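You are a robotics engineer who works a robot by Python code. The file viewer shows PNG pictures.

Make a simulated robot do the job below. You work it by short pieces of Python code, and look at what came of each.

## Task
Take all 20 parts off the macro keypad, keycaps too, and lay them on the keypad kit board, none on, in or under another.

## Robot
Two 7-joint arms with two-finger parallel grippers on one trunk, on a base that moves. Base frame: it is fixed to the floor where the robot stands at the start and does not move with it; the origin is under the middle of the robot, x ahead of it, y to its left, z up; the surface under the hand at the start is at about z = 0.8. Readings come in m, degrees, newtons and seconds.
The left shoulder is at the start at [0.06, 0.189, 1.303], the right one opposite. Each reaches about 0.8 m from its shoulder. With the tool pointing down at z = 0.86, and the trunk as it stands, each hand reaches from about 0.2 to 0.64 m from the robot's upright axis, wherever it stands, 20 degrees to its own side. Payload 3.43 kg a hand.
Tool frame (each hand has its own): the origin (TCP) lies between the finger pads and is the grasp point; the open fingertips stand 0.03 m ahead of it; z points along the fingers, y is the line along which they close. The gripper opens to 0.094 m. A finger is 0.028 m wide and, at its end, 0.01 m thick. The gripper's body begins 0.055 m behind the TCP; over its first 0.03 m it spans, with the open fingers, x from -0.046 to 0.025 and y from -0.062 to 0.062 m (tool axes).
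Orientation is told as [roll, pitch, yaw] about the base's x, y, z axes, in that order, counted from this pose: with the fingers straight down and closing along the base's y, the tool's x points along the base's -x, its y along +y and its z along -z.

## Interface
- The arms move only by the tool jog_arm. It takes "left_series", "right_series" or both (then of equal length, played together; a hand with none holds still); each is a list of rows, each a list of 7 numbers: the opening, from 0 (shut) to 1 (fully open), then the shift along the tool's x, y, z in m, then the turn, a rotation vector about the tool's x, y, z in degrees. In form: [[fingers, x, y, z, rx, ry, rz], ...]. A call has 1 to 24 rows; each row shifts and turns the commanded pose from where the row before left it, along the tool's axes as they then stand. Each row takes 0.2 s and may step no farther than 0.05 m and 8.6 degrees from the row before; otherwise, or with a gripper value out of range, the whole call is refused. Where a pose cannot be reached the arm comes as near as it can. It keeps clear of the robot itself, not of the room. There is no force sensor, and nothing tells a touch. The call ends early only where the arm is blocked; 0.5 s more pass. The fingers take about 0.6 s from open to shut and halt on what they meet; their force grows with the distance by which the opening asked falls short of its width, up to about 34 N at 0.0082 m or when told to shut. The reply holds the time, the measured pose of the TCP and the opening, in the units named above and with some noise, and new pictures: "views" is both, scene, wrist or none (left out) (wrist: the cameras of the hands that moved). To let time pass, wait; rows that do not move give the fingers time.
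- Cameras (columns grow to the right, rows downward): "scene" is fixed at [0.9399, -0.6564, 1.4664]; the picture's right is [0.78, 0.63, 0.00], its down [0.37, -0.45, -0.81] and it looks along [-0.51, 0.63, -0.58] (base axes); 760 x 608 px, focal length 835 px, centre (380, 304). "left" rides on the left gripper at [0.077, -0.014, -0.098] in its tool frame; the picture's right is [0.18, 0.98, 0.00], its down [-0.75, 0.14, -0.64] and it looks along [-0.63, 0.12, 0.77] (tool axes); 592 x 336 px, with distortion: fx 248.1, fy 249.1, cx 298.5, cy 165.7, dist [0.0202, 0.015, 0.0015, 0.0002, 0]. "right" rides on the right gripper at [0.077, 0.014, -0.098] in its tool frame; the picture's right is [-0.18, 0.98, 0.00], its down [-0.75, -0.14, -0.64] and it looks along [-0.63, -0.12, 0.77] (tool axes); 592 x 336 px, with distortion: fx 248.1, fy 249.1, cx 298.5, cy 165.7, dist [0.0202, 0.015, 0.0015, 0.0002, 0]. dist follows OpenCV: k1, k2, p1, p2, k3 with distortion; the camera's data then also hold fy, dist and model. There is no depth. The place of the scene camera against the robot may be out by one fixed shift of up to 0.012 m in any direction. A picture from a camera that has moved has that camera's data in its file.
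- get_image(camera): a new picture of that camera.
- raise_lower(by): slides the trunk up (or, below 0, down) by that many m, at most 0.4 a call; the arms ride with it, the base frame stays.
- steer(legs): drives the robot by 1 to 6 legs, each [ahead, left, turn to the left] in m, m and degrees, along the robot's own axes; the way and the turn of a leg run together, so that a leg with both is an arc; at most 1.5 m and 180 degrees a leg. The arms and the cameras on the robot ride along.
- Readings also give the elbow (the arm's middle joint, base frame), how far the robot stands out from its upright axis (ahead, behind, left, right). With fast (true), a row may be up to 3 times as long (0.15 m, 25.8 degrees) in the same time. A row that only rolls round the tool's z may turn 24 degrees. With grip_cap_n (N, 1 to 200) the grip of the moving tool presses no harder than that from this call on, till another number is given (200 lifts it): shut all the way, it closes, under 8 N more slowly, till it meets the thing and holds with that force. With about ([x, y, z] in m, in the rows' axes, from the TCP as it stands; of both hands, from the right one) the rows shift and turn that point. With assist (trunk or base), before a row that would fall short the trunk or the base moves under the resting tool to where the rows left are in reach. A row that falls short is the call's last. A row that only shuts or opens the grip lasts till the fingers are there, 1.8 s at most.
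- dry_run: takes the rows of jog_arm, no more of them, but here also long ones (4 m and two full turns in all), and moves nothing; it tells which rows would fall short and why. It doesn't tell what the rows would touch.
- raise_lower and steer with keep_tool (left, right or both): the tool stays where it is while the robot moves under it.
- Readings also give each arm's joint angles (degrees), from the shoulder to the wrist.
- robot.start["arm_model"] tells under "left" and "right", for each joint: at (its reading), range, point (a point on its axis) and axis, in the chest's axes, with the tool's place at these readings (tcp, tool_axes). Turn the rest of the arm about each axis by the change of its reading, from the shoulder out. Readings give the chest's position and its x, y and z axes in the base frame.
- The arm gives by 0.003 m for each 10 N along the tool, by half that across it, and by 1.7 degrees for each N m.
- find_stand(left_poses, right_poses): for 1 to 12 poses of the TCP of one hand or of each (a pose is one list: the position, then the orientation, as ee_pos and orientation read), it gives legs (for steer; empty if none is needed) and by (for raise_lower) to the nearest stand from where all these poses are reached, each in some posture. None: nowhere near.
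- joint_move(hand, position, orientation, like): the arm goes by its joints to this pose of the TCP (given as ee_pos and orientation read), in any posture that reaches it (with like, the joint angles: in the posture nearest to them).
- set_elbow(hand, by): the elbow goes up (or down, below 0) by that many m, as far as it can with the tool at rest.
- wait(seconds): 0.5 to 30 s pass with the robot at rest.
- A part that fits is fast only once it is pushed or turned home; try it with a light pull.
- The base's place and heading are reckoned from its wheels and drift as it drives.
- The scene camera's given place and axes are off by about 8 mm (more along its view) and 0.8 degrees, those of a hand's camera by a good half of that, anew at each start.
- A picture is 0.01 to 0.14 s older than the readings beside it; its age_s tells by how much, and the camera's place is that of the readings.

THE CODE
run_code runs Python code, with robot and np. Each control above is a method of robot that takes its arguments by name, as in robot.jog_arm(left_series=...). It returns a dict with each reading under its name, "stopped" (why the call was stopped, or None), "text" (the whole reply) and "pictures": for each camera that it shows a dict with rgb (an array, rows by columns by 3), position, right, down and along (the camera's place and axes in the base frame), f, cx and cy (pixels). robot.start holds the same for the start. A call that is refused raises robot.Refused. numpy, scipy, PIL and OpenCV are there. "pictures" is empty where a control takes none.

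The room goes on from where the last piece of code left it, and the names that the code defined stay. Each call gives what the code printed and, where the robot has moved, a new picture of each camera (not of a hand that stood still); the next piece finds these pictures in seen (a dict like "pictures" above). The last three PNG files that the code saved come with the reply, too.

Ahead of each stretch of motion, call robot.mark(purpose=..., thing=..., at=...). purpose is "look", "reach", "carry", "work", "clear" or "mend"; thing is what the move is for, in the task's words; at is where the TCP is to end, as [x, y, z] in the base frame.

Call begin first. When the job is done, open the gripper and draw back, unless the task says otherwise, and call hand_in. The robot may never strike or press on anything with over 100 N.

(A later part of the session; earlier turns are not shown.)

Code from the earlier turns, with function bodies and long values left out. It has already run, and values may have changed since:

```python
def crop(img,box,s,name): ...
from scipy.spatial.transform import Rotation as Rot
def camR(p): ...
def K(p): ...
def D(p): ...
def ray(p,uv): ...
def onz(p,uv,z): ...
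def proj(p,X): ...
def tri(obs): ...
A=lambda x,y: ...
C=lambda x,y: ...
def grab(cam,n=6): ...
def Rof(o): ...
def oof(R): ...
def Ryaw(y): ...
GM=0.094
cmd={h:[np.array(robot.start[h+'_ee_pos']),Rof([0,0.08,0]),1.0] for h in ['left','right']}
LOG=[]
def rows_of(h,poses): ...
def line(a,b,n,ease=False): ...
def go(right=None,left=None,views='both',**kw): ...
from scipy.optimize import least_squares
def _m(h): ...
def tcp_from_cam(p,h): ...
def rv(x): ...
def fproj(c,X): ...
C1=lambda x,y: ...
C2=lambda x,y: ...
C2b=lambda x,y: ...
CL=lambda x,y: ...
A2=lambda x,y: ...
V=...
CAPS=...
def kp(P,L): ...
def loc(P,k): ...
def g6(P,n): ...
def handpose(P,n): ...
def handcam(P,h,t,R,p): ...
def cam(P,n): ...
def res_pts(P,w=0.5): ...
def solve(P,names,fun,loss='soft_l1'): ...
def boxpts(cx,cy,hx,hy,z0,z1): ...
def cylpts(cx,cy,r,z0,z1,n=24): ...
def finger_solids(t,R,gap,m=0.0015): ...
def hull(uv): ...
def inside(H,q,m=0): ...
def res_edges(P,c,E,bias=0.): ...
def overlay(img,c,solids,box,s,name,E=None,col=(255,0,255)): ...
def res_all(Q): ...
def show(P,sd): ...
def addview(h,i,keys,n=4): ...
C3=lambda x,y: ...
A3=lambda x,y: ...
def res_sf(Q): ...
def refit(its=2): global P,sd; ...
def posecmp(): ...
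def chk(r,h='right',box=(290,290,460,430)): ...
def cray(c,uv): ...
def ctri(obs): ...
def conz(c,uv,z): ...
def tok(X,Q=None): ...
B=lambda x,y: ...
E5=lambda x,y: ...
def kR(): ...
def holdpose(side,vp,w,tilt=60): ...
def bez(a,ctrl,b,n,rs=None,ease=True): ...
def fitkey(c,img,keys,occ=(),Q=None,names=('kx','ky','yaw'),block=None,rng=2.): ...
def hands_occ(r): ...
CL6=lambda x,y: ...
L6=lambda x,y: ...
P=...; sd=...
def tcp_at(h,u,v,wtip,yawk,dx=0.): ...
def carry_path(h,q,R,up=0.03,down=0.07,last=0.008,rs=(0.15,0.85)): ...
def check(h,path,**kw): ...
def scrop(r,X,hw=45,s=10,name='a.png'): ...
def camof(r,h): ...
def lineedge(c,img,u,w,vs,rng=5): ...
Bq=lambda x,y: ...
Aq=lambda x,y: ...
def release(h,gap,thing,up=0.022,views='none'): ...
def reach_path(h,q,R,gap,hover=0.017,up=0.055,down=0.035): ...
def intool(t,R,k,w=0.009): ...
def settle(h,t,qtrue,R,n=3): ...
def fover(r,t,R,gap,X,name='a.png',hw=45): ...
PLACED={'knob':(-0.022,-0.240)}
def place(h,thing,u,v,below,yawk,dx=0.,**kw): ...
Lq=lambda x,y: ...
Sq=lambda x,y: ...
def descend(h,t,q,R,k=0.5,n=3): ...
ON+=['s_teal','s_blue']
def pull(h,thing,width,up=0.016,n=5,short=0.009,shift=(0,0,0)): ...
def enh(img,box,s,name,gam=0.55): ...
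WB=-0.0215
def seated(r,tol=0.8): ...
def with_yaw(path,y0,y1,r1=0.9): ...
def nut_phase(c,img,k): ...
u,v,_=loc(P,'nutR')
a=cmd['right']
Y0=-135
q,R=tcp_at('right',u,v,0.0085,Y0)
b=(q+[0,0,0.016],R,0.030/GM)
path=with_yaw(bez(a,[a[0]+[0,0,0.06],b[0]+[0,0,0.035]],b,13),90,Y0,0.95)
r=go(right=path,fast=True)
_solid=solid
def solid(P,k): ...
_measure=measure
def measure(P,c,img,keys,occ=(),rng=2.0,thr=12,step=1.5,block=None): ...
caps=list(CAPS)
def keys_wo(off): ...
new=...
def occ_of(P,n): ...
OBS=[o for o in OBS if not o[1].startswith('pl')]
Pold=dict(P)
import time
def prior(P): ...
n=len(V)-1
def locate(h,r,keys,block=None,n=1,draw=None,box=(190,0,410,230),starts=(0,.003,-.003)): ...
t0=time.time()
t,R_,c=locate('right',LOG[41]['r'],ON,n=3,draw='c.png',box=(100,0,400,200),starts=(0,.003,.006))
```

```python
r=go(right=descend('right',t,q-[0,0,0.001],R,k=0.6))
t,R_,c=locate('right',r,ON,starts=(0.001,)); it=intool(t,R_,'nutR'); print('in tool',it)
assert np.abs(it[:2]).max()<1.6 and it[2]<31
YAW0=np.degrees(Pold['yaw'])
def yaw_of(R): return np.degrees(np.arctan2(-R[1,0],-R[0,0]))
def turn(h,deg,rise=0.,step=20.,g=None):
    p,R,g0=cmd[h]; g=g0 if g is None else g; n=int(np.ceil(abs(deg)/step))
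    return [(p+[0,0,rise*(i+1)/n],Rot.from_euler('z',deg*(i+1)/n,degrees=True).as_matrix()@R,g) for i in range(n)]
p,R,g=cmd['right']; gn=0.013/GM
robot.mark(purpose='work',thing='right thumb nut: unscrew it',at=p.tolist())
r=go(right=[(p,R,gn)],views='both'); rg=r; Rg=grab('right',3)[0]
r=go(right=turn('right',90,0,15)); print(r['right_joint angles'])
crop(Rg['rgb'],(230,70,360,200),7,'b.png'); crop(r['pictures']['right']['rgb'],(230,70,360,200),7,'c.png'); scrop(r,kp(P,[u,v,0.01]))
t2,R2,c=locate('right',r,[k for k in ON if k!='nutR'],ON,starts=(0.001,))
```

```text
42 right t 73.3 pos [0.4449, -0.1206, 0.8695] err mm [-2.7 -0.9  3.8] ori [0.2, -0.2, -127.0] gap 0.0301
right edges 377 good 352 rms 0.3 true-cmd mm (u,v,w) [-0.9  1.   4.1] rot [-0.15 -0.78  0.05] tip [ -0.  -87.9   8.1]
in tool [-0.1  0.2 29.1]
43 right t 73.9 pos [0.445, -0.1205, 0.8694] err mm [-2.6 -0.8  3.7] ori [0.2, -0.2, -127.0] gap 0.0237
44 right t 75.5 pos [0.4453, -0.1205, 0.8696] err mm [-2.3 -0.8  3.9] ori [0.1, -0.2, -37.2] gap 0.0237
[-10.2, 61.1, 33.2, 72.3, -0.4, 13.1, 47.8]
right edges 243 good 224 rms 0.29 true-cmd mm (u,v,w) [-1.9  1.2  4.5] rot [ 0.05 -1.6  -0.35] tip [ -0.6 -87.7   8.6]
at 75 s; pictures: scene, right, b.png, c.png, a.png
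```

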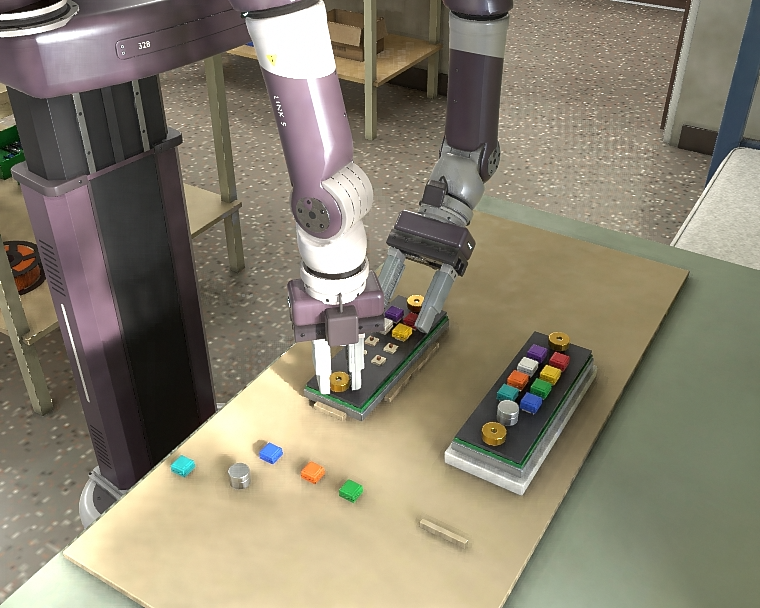

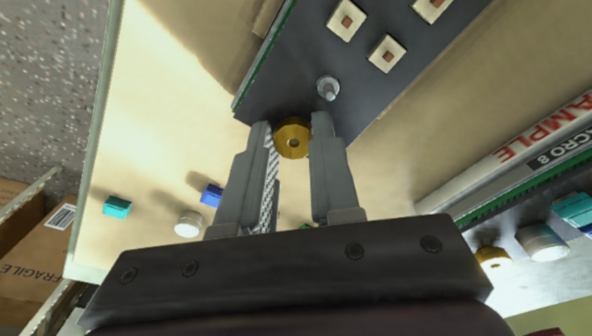

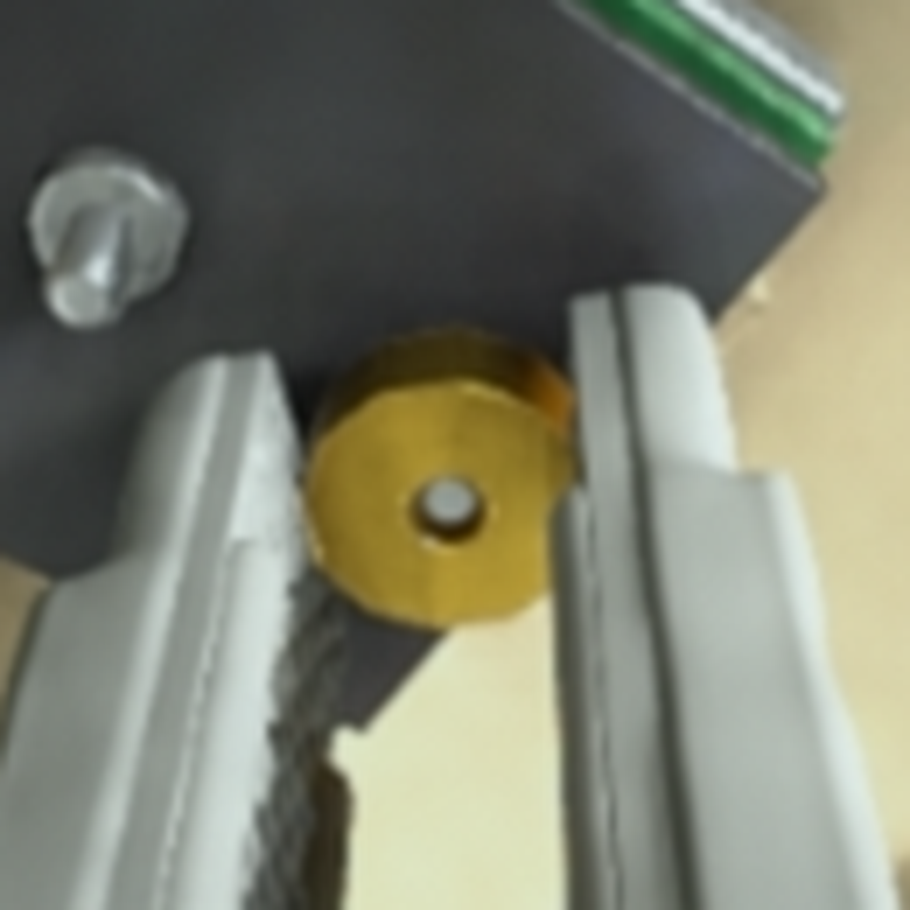

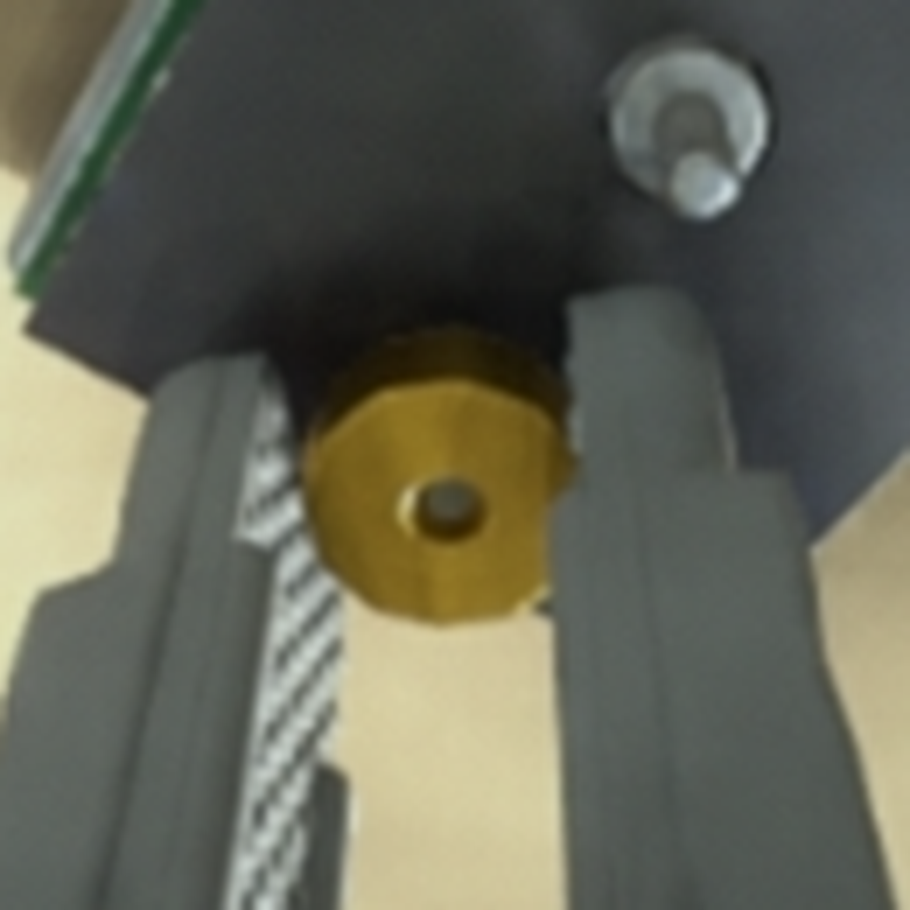

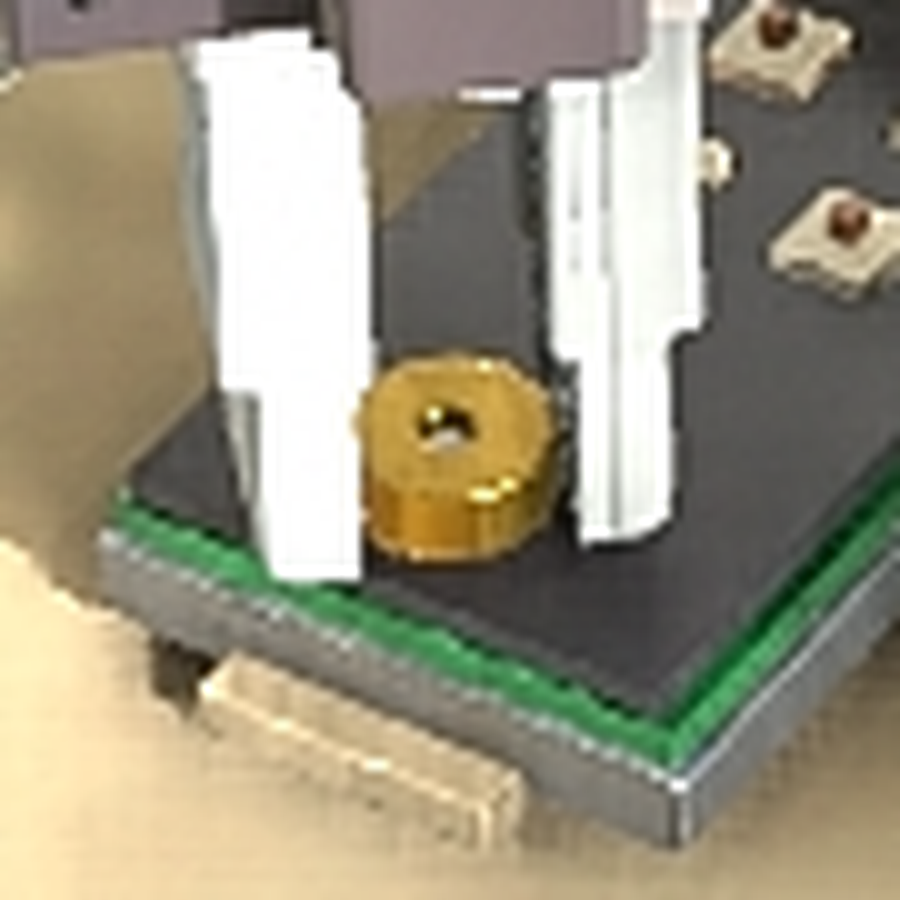

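```python
r=go(right=turn('right',210,0.0035,21)); print(r['right_joint angles'])
crop(r['pictures']['right']['rgb'],(230,70,360,200),7,'c.png'); scrop(r,kp(P,[u,v,0.01]))
t2,R2,c=locate('right',r,[k for k in ON if k!='nutR'],ON,starts=(0.001,))
```

```text
45 right t 77.8 pos [0.4454, -0.1203, 0.8698] err mm [-2.2 -0.6  0.6] ori [0.1, -0.3, 172.8] gap 0.0237
[-10.1, 62.5, 31.7, 72.7, 0.2, 13.4, -162.9]
right edges 207 good 181 rms 0.34 true-cmd mm (u,v,w) [0.2 0.4 1.2] rot [-0.43  0.28 -0.19] tip [  0.5 -88.5   8.8]
at 78 s; pictures: scene, right, c.png, a.png
```

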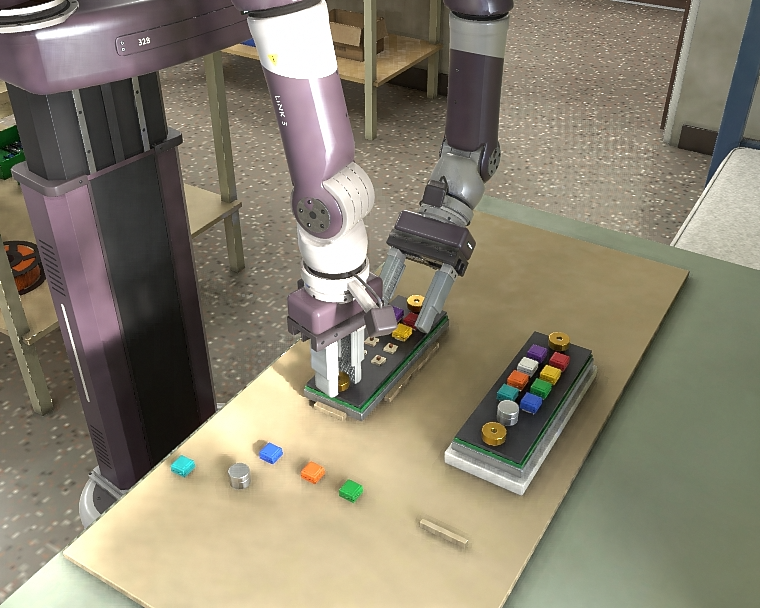

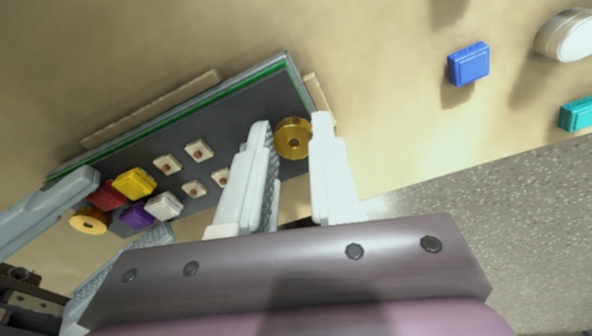

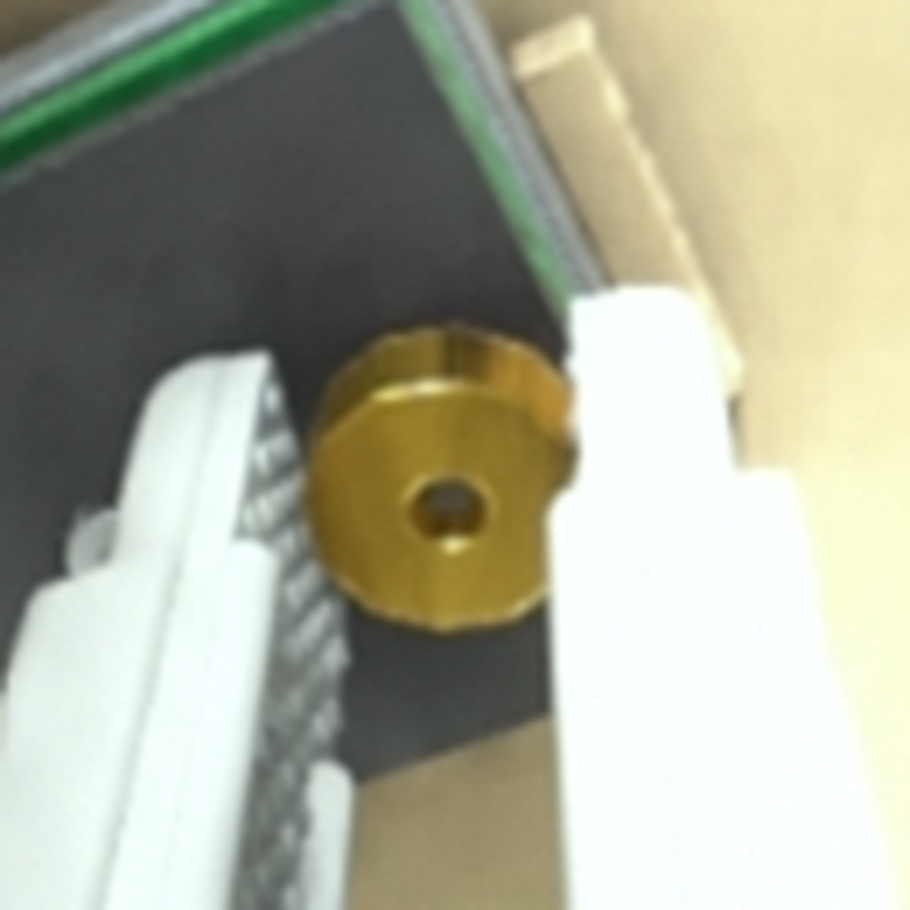

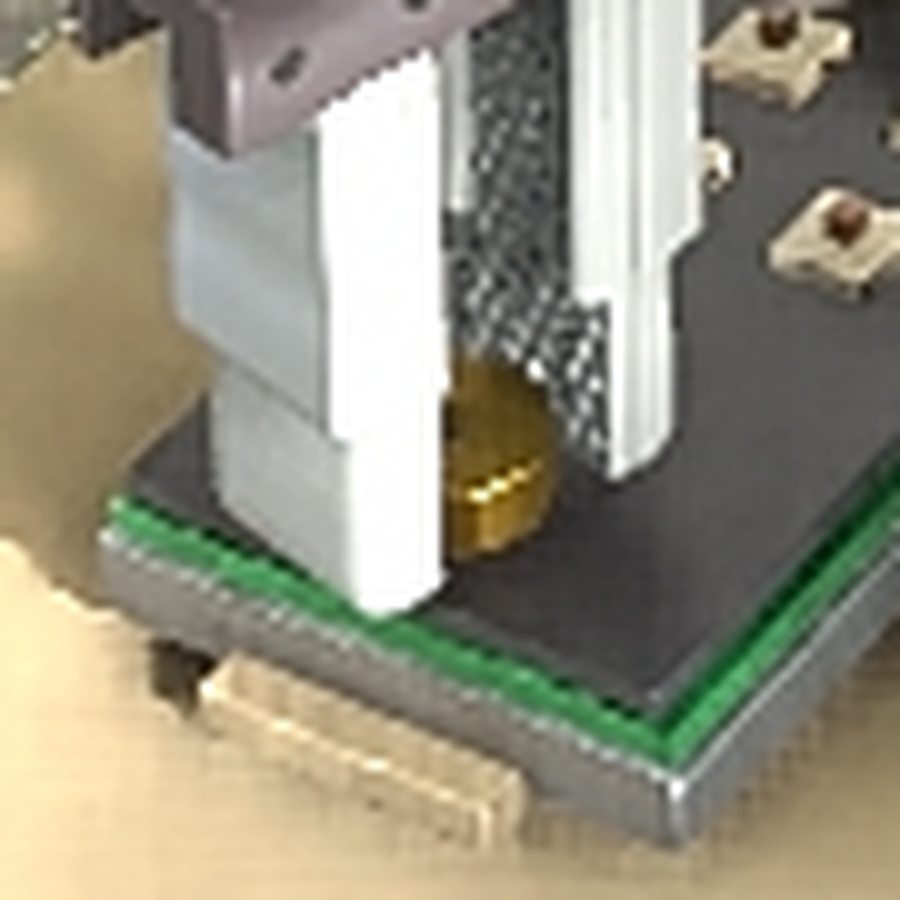

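```python
def stroke(h,back,fwd,rise=0.0028,drop=0.001,gopen=0.0295):
    p,R,g=cmd[h]; go_=gopen/GM
    w=turn(h,-back,-drop,23.8,go_)
    go(**{h:[(p,R,go_)]+w+[(w[-1][0],w[-1][1],gn)]},views='none')
    r=go(**{h:turn(h,fwd,rise,23.8)}); print(r[h+'_joint angles'][-1]); return r
r=stroke('right',330,330)
crop(r['pictures']['right']['rgb'],(230,70,360,200),7,'c.png'); scrop(r,kp(P,[u,v,0.01]))
t2,R2,c=locate('right',r,[k for k in ON if k!='nutR'],ON,starts=(0.001,))
```

```text
46 right t 82.0 pos [0.445, -0.1195, 0.8701] err mm [-2.6  0.2  1.9] ori [-0.1, -0.3, -157.2] gap 0.0224
47 right t 85.3 pos [0.4454, -0.1209, 0.8724] err mm [-2.2 -1.2  1.4] ori [0.1, -0.3, 173.0] gap 0.0224
-163.3
right edges 209 good 183 rms 0.38 true-cmd mm (u,v,w) [0.  0.5 1.4] rot [-0.32  0.17 -0.09] tip [  0.4 -88.4  10.8]
at 85 s; pictures: scene, c.png, a.png
```

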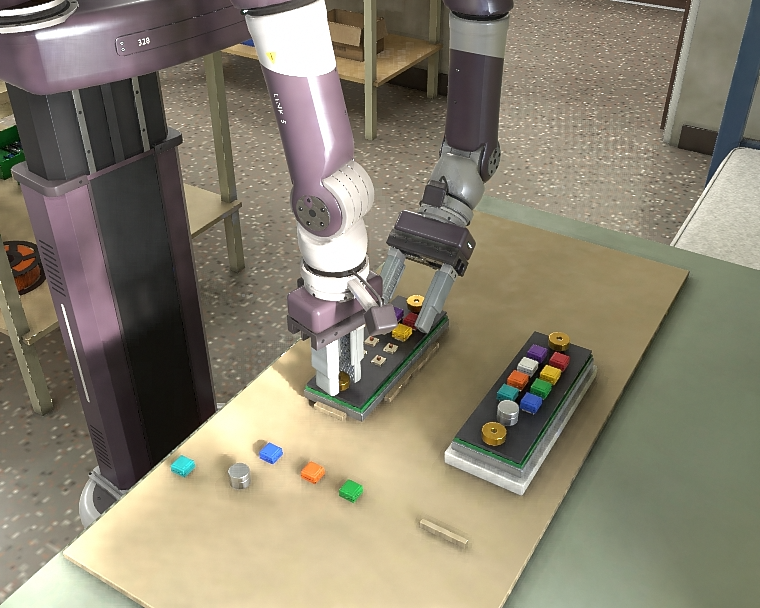

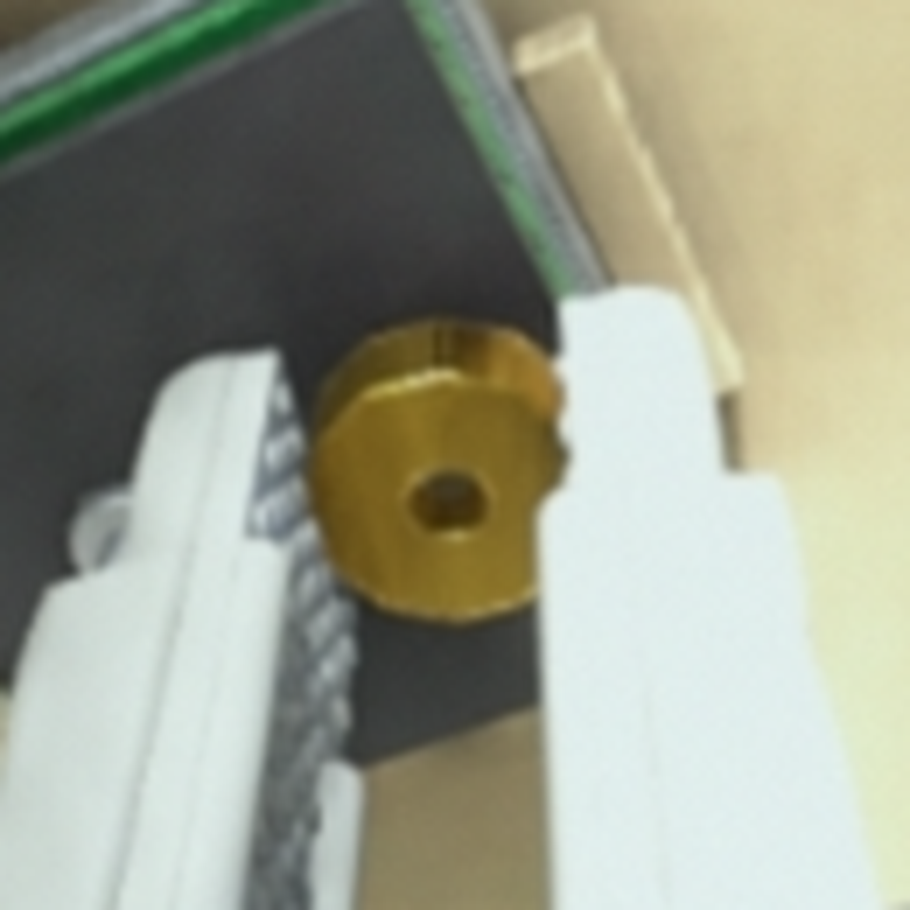

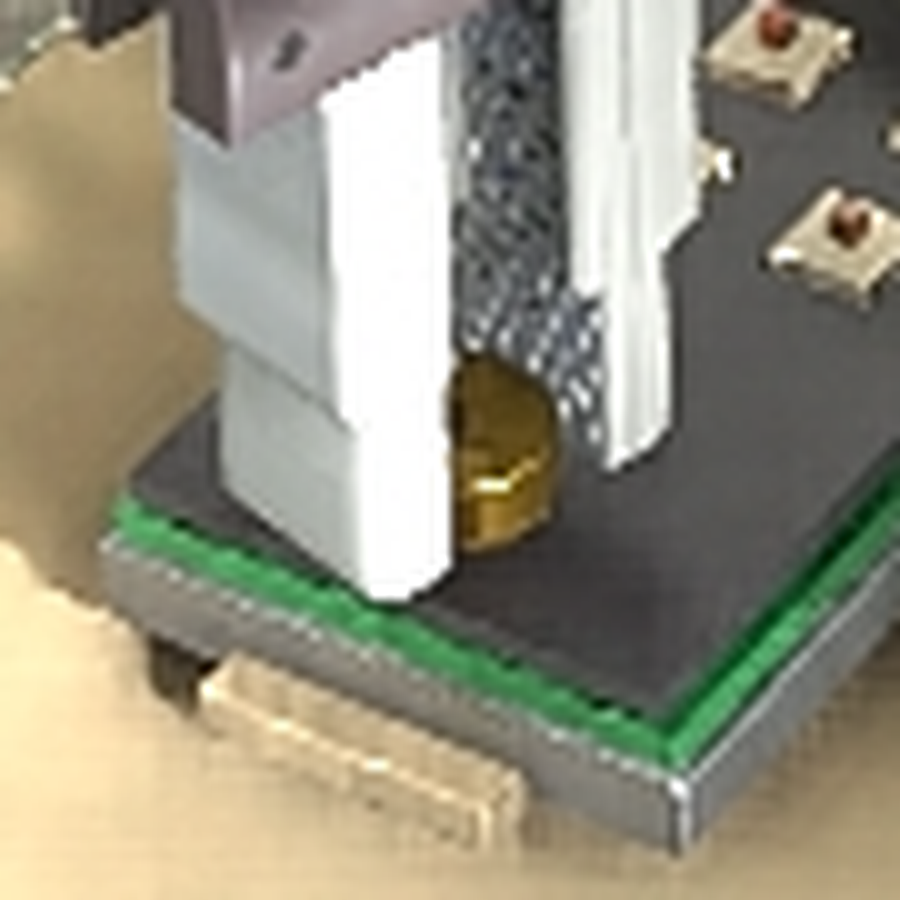

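```python
p,R,g=cmd['right']
r=go(right=line(cmd['right'],(p+[0,0,0.003],R,g),2))
crop(r['pictures']['right']['rgb'],(230,70,360,200),7,'c.png'); scrop(r,kp(P,[u,v,0.01]))
t2,R2,c=locate('right',r,[k for k in ON if k!='nutR'],ON,starts=(0.001,))
```

```text
48 right t 85.9 pos [0.4461, -0.1198, 0.8719] err mm [-1.5 -0.1 -2.1] ori [0.2, -0.3, 172.9] gap 0.0224
right edges 202 good 174 rms 0.38 true-cmd mm (u,v,w) [ 0.2  0.3 -1.4] rot [-0.08  0.27 -0.22] tip [  0.5 -88.5  11. ]
at 86 s; pictures: scene, c.png, a.png
```

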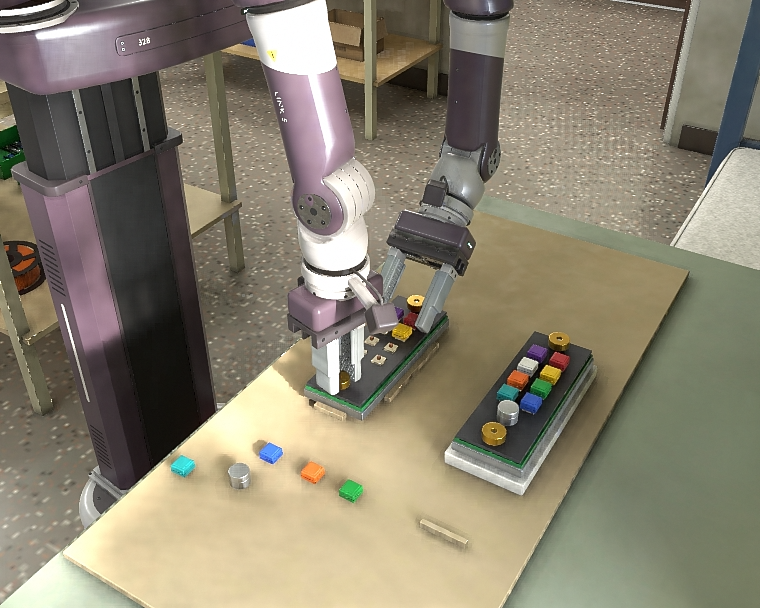

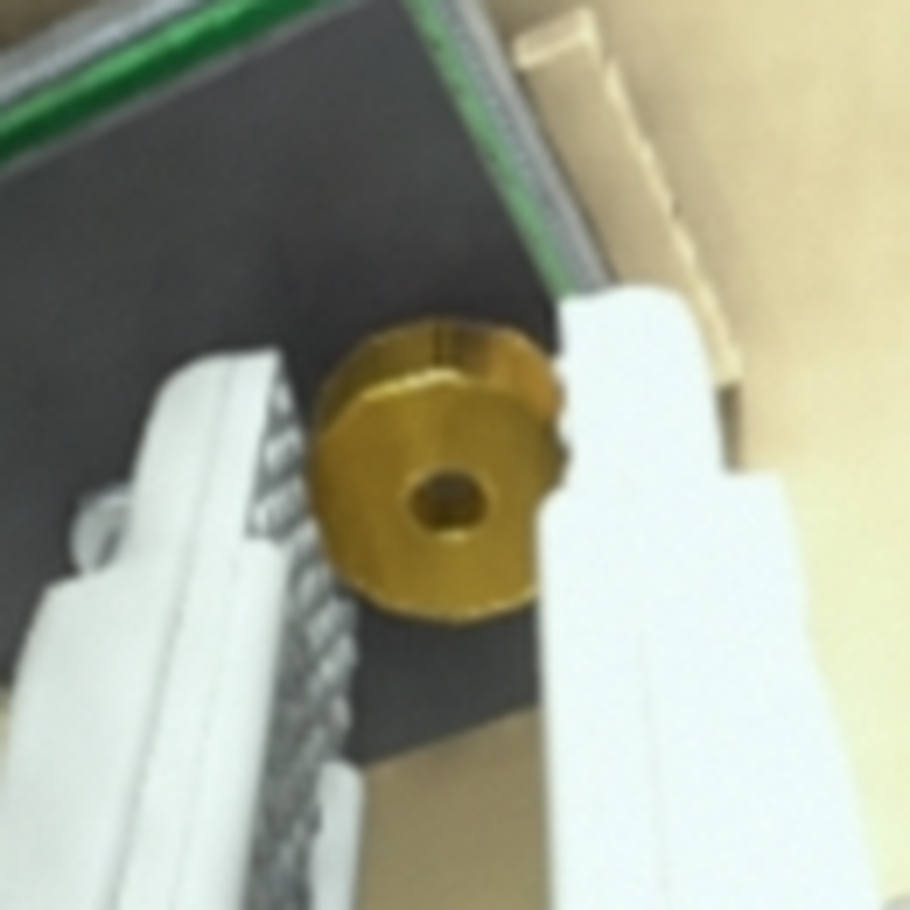

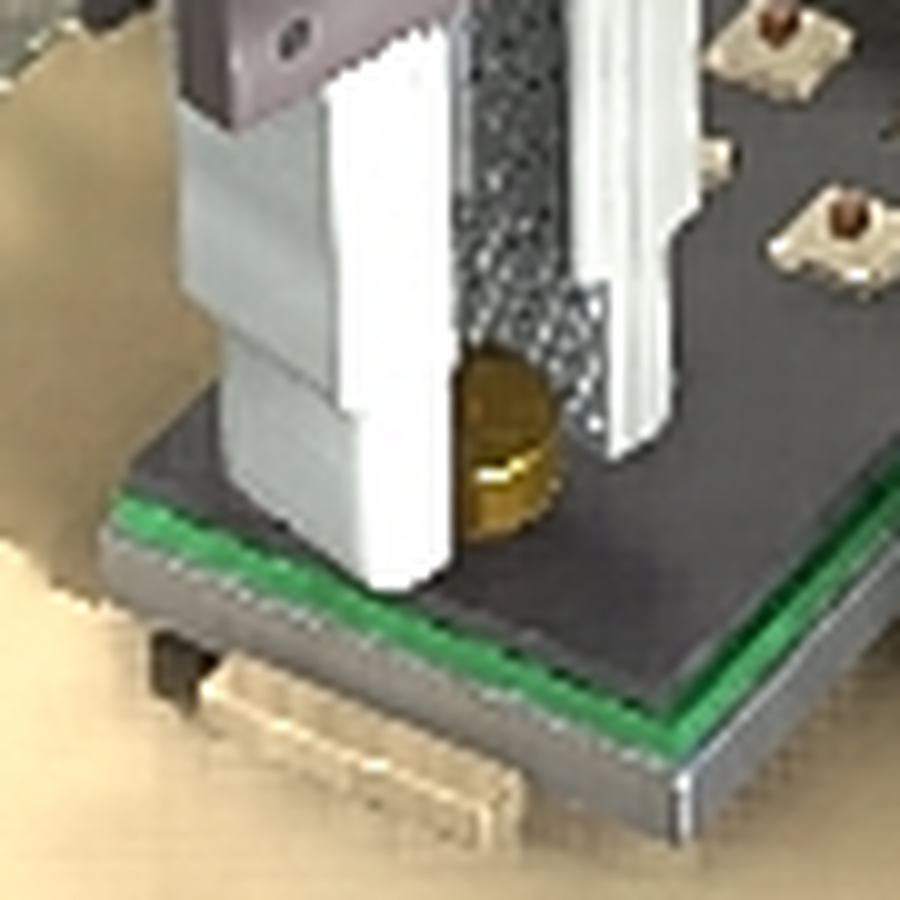

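```python
def stroke(h,back,fwd,rise=0.004,drop=0.003,gopen=0.0295):
    p,R,g=cmd[h]; go_=gopen/GM; p1=p-[0,0,drop]
    w=[(p1,Q,gg) for _,Q,gg in turn(h,-back,0,23.8,go_)]
    go(**{h:[(p1,R,g),(p1,R,go_)]+w+[(p1,w[-1][1],gn)]},views='none')
    r=go(**{h:turn(h,fwd,rise,23.8)}); print(r[h+'_joint angles'][-1]); return r
r=stroke('right',330,330,drop=0.0045,rise=0.0042)
crop(r['pictures']['right']['rgb'],(230,70,360,200),7,'c.png'); scrop(r,kp(P,[u,v,0.01]))
t2,R2,c=locate('right',r,[k for k in ON if k!='nutR'],ON,starts=(0.001,))
```

```text
49 right t 90.0 pos [0.4458, -0.1192, 0.8714] err mm [-1.8  0.5  1.9] ori [0.1, -0.2, -157.4] gap 0.0235
50 right t 93.4 pos [0.4461, -0.1212, 0.8727] err mm [-1.5 -1.5 -1. ] ori [-0.2, -0.2, 173.0] gap 0.0235
-163.6
right edges 210 good 183 rms 0.39 true-cmd mm (u,v,w) [0.  0.3 0.2] rot [-0.24  0.07 -0.02] tip [  0.4 -88.5  12.3]
at 93 s; pictures: scene, c.png, a.png
```

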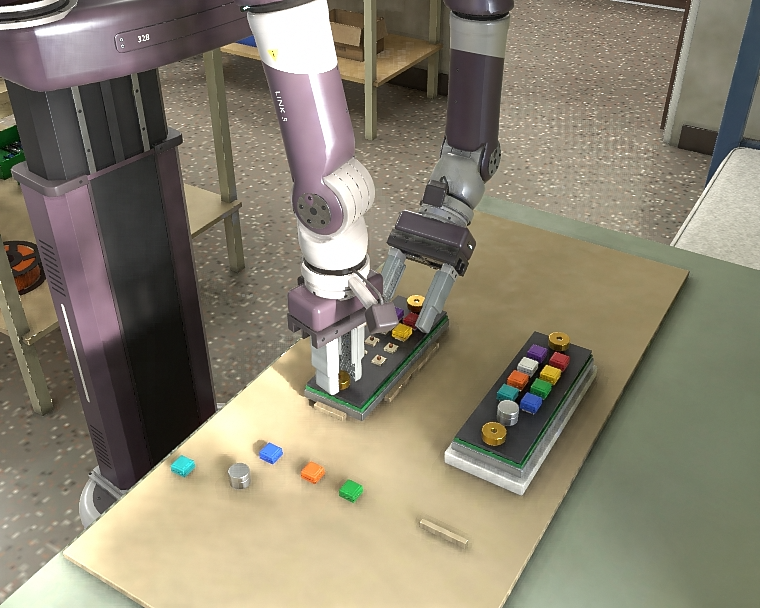

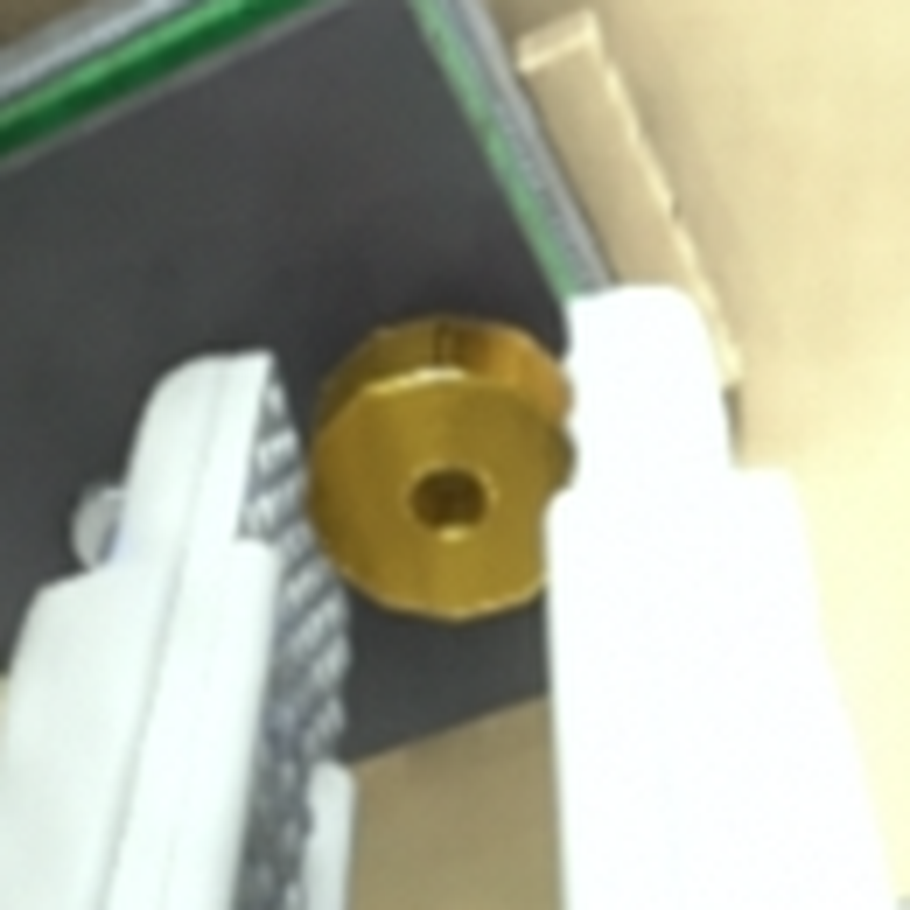

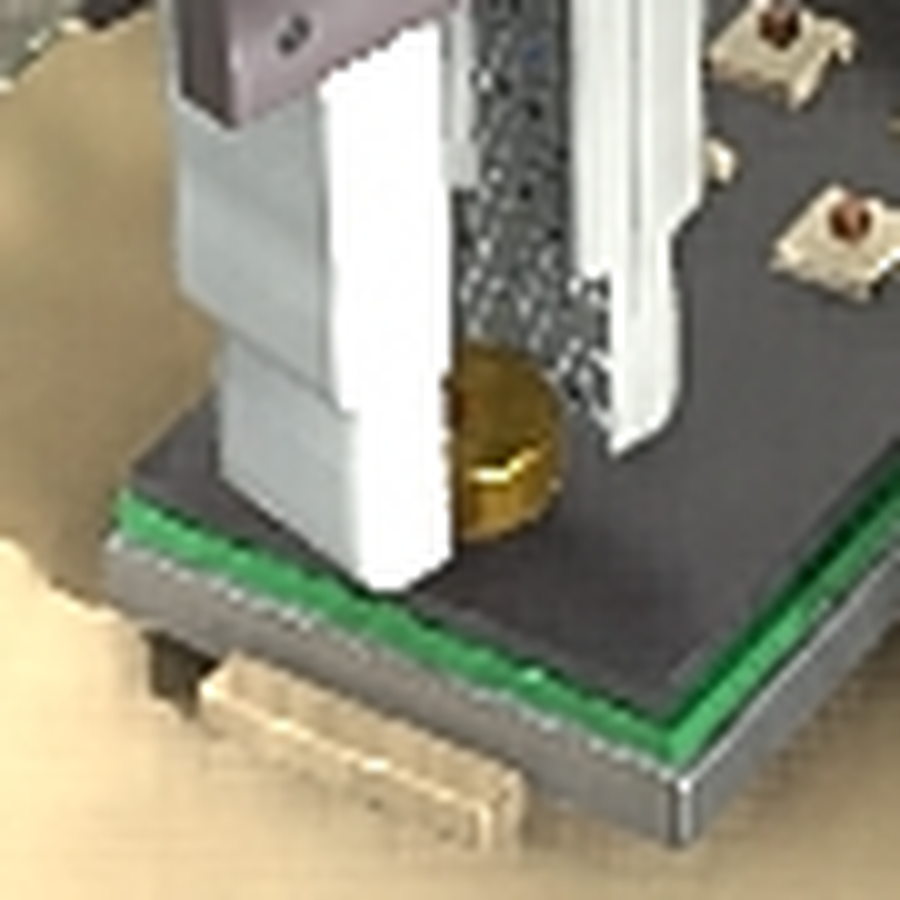

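```python
for k in range(2):
    r=stroke('right',330,330,drop=0.0036,rise=0.0042)
    t2,R2,c=locate('right',r,[k for k in ON if k!='nutR'],ON,starts=(0.001,))
    if (t2-cmd['right'][0])[2]>0.0013: break
crop(r['pictures']['right']['rgb'],(230,70,360,200),7,'c.png'); scrop(r,kp(P,[u,v,0.01]))
```

```text
51 right t 97.6 pos [0.4464, -0.1214, 0.8723] err mm [-1.2 -1.7  2.2] ori [-0.2, 0.1, -157.4] gap 0.0236
52 right t 100.8 pos [0.4459, -0.1201, 0.8729] err mm [-1.7 -0.4 -1.4] ori [0.0, -0.3, 172.9] gap 0.0236
-162.8
right edges 206 good 180 rms 0.36 true-cmd mm (u,v,w) [ 0.   0.6 -0.1] rot [-0.31  0.17 -0.13] tip [  0.4 -88.3  12.6]
53 right t 104.9 pos [0.4467, -0.1196, 0.8743] err mm [-0.9  0.1  3.6] ori [-0.2, -0.1, -157.5] gap 0.0221
54 right t 108.2 pos [0.4449, -0.1194, 0.8778] err mm [-2.7  0.3  2.9] ori [0.1, 0.0, 172.7] gap 0.0221
-162.0
right edges 208 good 178 rms 0.39 true-cmd mm (u,v,w) [0.  1.  3.2] rot [-0.46 -0.02 -0.22] tip [  0.5 -88.   16.5]
at 108 s; pictures: scene, right, c.png, a.png
```

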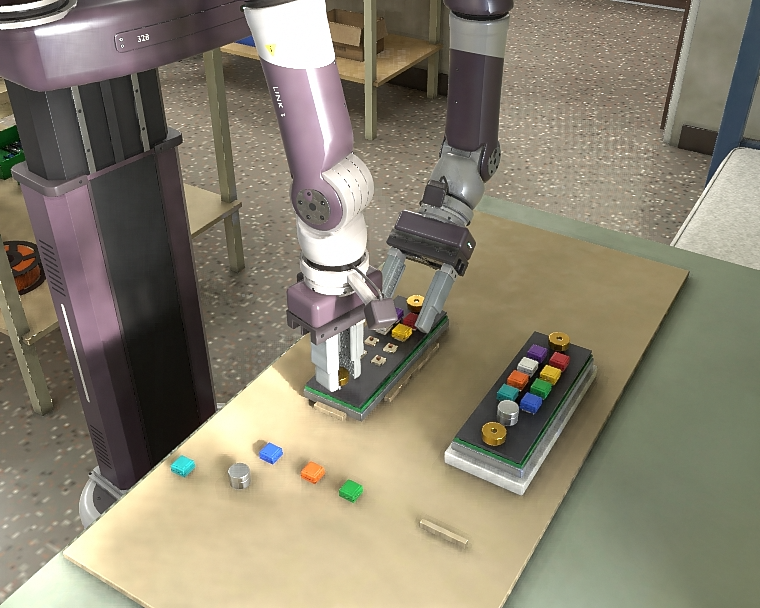

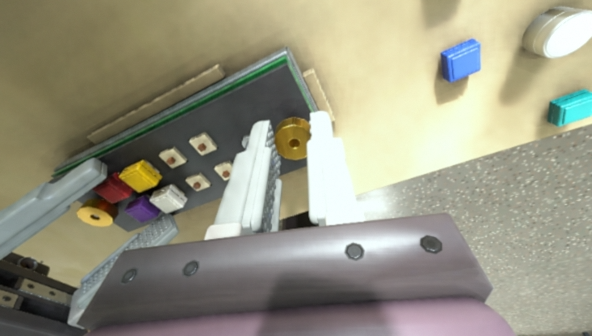

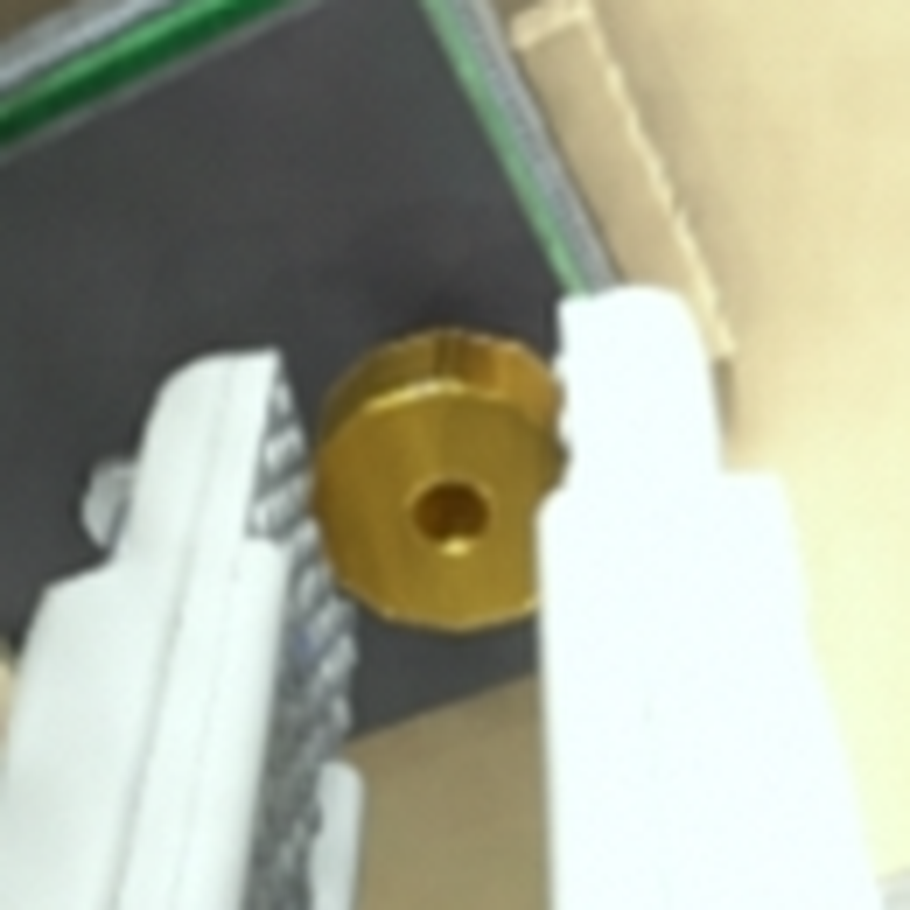

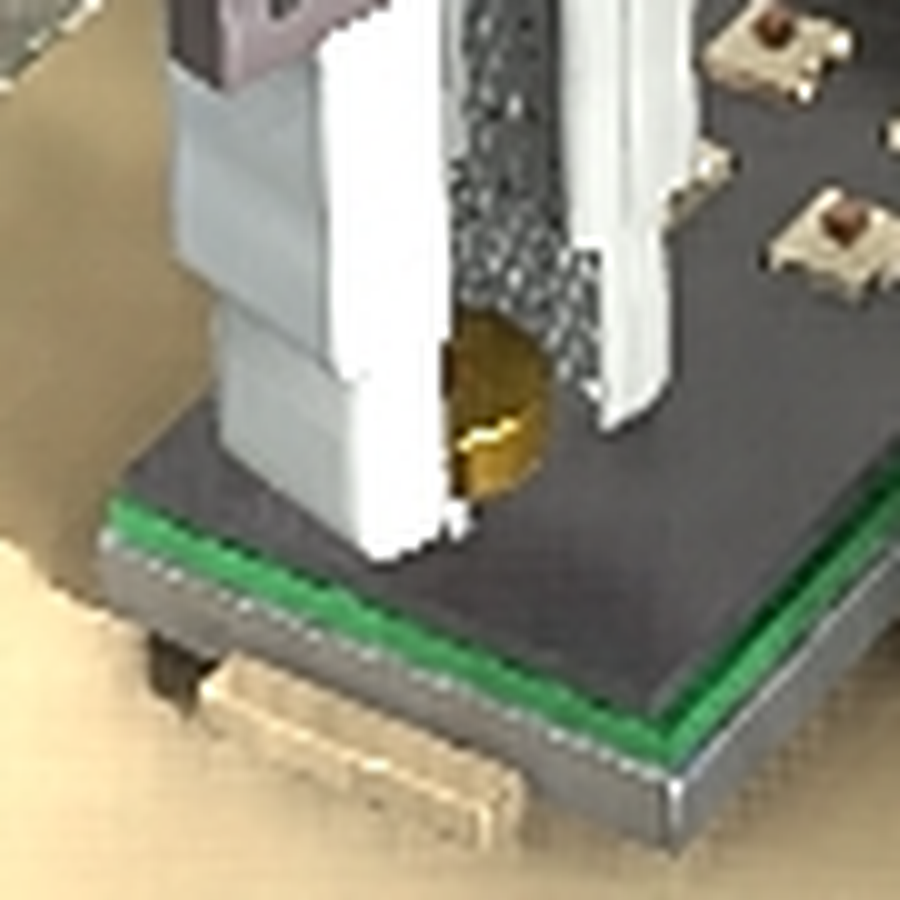

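```python
p,R,g=cmd['right']
robot.mark(purpose='carry',thing='right thumb nut off its stud',at=(p+[0,0,0.014]).tolist())
r=go(right=line(cmd['right'],(p+[0,0,0.014],R,g),3))
crop(r['pictures']['right']['rgb'],(230,50,360,180),7,'c.png'); scrop(r,kp(P,[u,v,0.01]))
t2,R2,c=locate('right',r,[k for k in ON if k!='nutR'],ON,starts=(0.001,))
```

```text
55 right t 109.3 pos [0.4464, -0.1216, 0.8915] err mm [-1.2 -1.9  2.6] ori [0.2, -0.1, 172.8] gap 0.0221
right edges 195 good 177 rms 0.36 true-cmd mm (u,v,w) [0.7 0.2 3.4] rot [-0.54 -0.06 -0.17] tip [  1.2 -88.8  30.6]
at 109 s; pictures: scene, right, c.png, a.png
```

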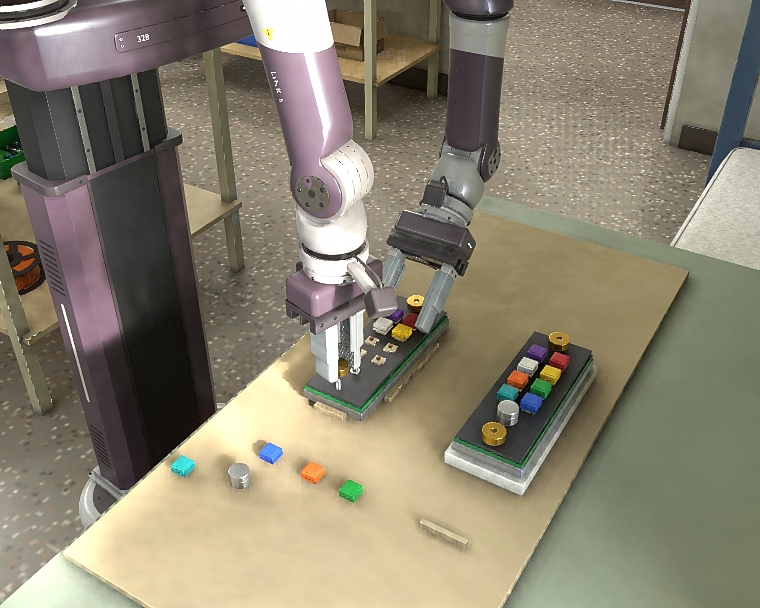

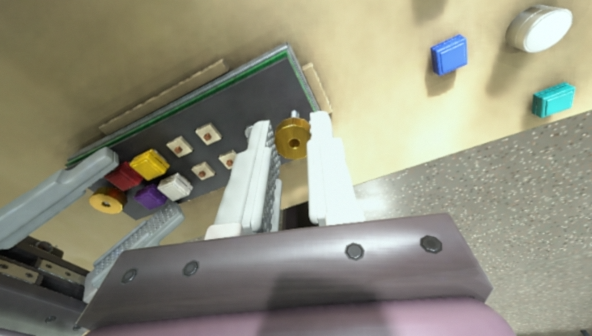

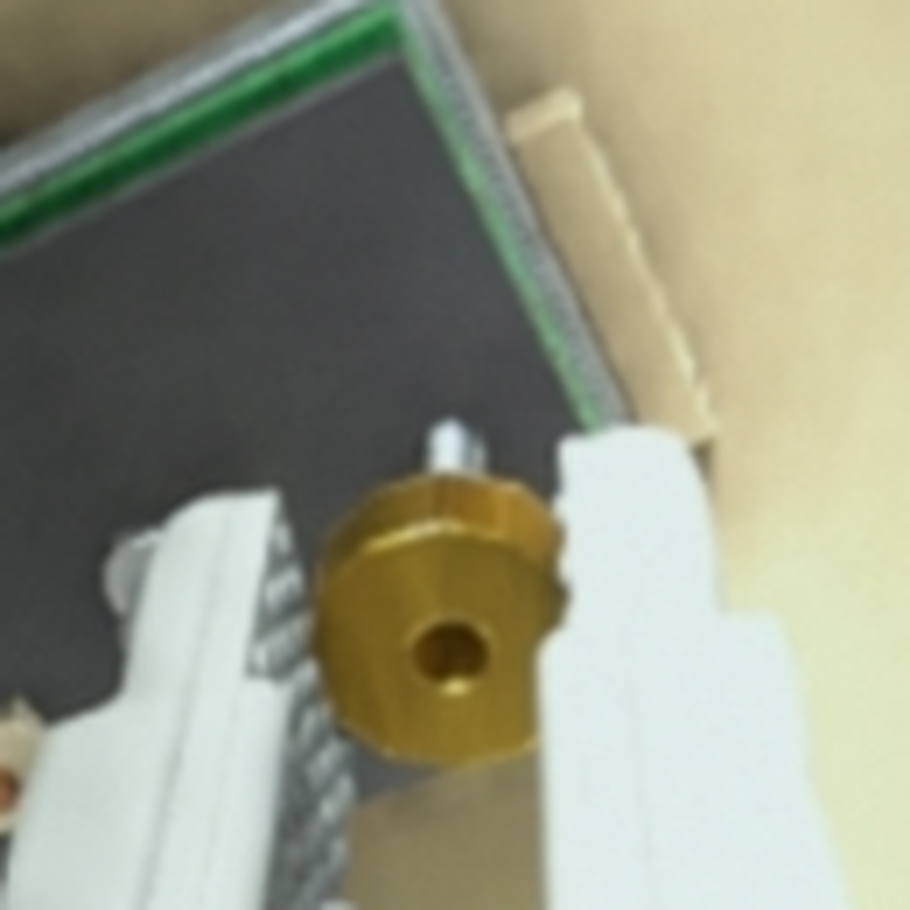

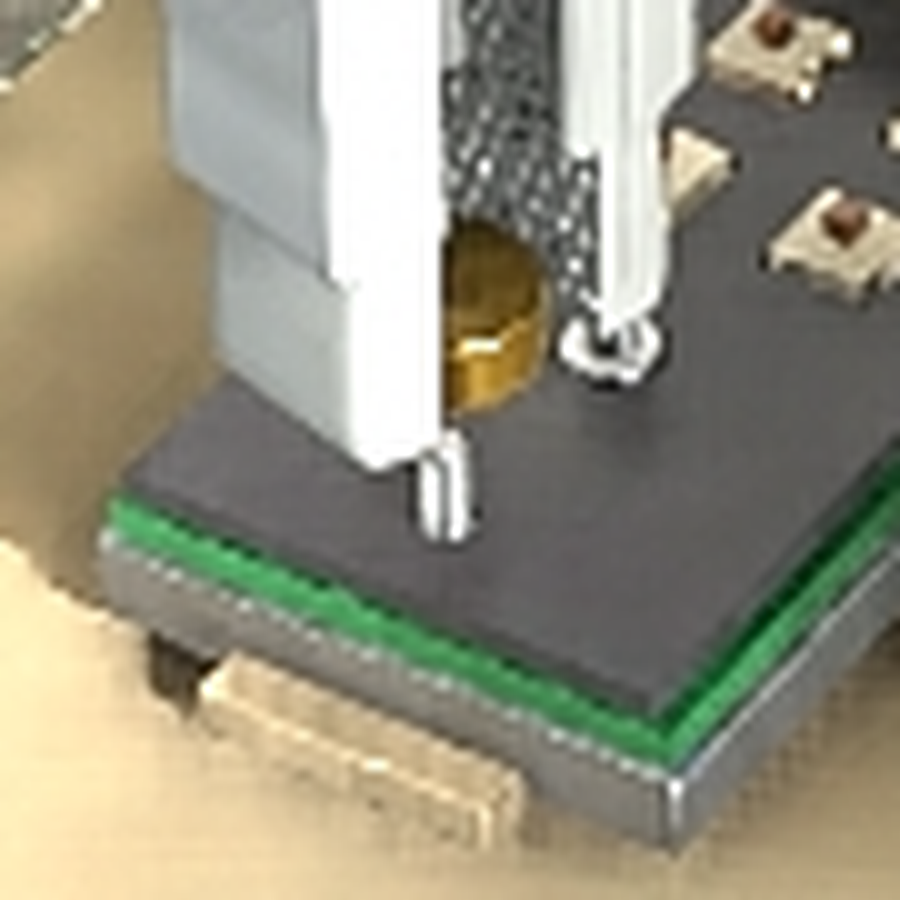

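```python
ON.remove('nutR')
q,R=tcp_at('right',0.032,-0.247,WB+0.0045,0)
a=cmd['right']; b=(q+[0,0,0.008],R,a[2]); y0=yaw_of(a[1])-np.degrees(P['yaw']); print(y0)
path=with_yaw(bez(a,[a[0]+[0,0,0.02],q+[0,0,0.06]],b,10),y0,0,1.0)+line(b,(q,R,a[2]),2); check('right',path)
print(np.array([tok(p[0]-[0,0,.027]) for p in path]).round(3))
robot.mark(purpose='carry',thing='right thumb nut to the keypad kit board',at=q.tolist())
r=go(right=path,fast=True); PLACED['nutR']=(0.032,-0.247); print(tcp_from_cam(r['pictures']['right'],'right')[0]-q)
crop(r['pictures']['right']['rgb'],(230,70,360,200),7,'c.png'); scrop(r,q-[0,0,.03])
```

```text
164.90004719471204
[[ 0.002 -0.097  0.037]
 [ 0.005 -0.112  0.04 ]
 [ 0.009 -0.131  0.04 ]
 [ 0.013 -0.153  0.039]
 [ 0.018 -0.175  0.036]
 [ 0.023 -0.198  0.031]
 [ 0.027 -0.218  0.024]
 [ 0.03  -0.234  0.014]
 [ 0.032 -0.244  0.002]
 [ 0.033 -0.247 -0.009]
 [ 0.033 -0.247 -0.013]
 [ 0.033 -0.247 -0.017]]
56 right t 111.9 pos [0.4985, -0.2737, 0.8453] err mm [-2.9 -1.9  4. ] ori [-0.2, 0.1, 7.8] gap 0.0221
[ 0.00076345 -0.00118599  0.00437137]
at 112 s; pictures: scene, right, c.png, a.png
```

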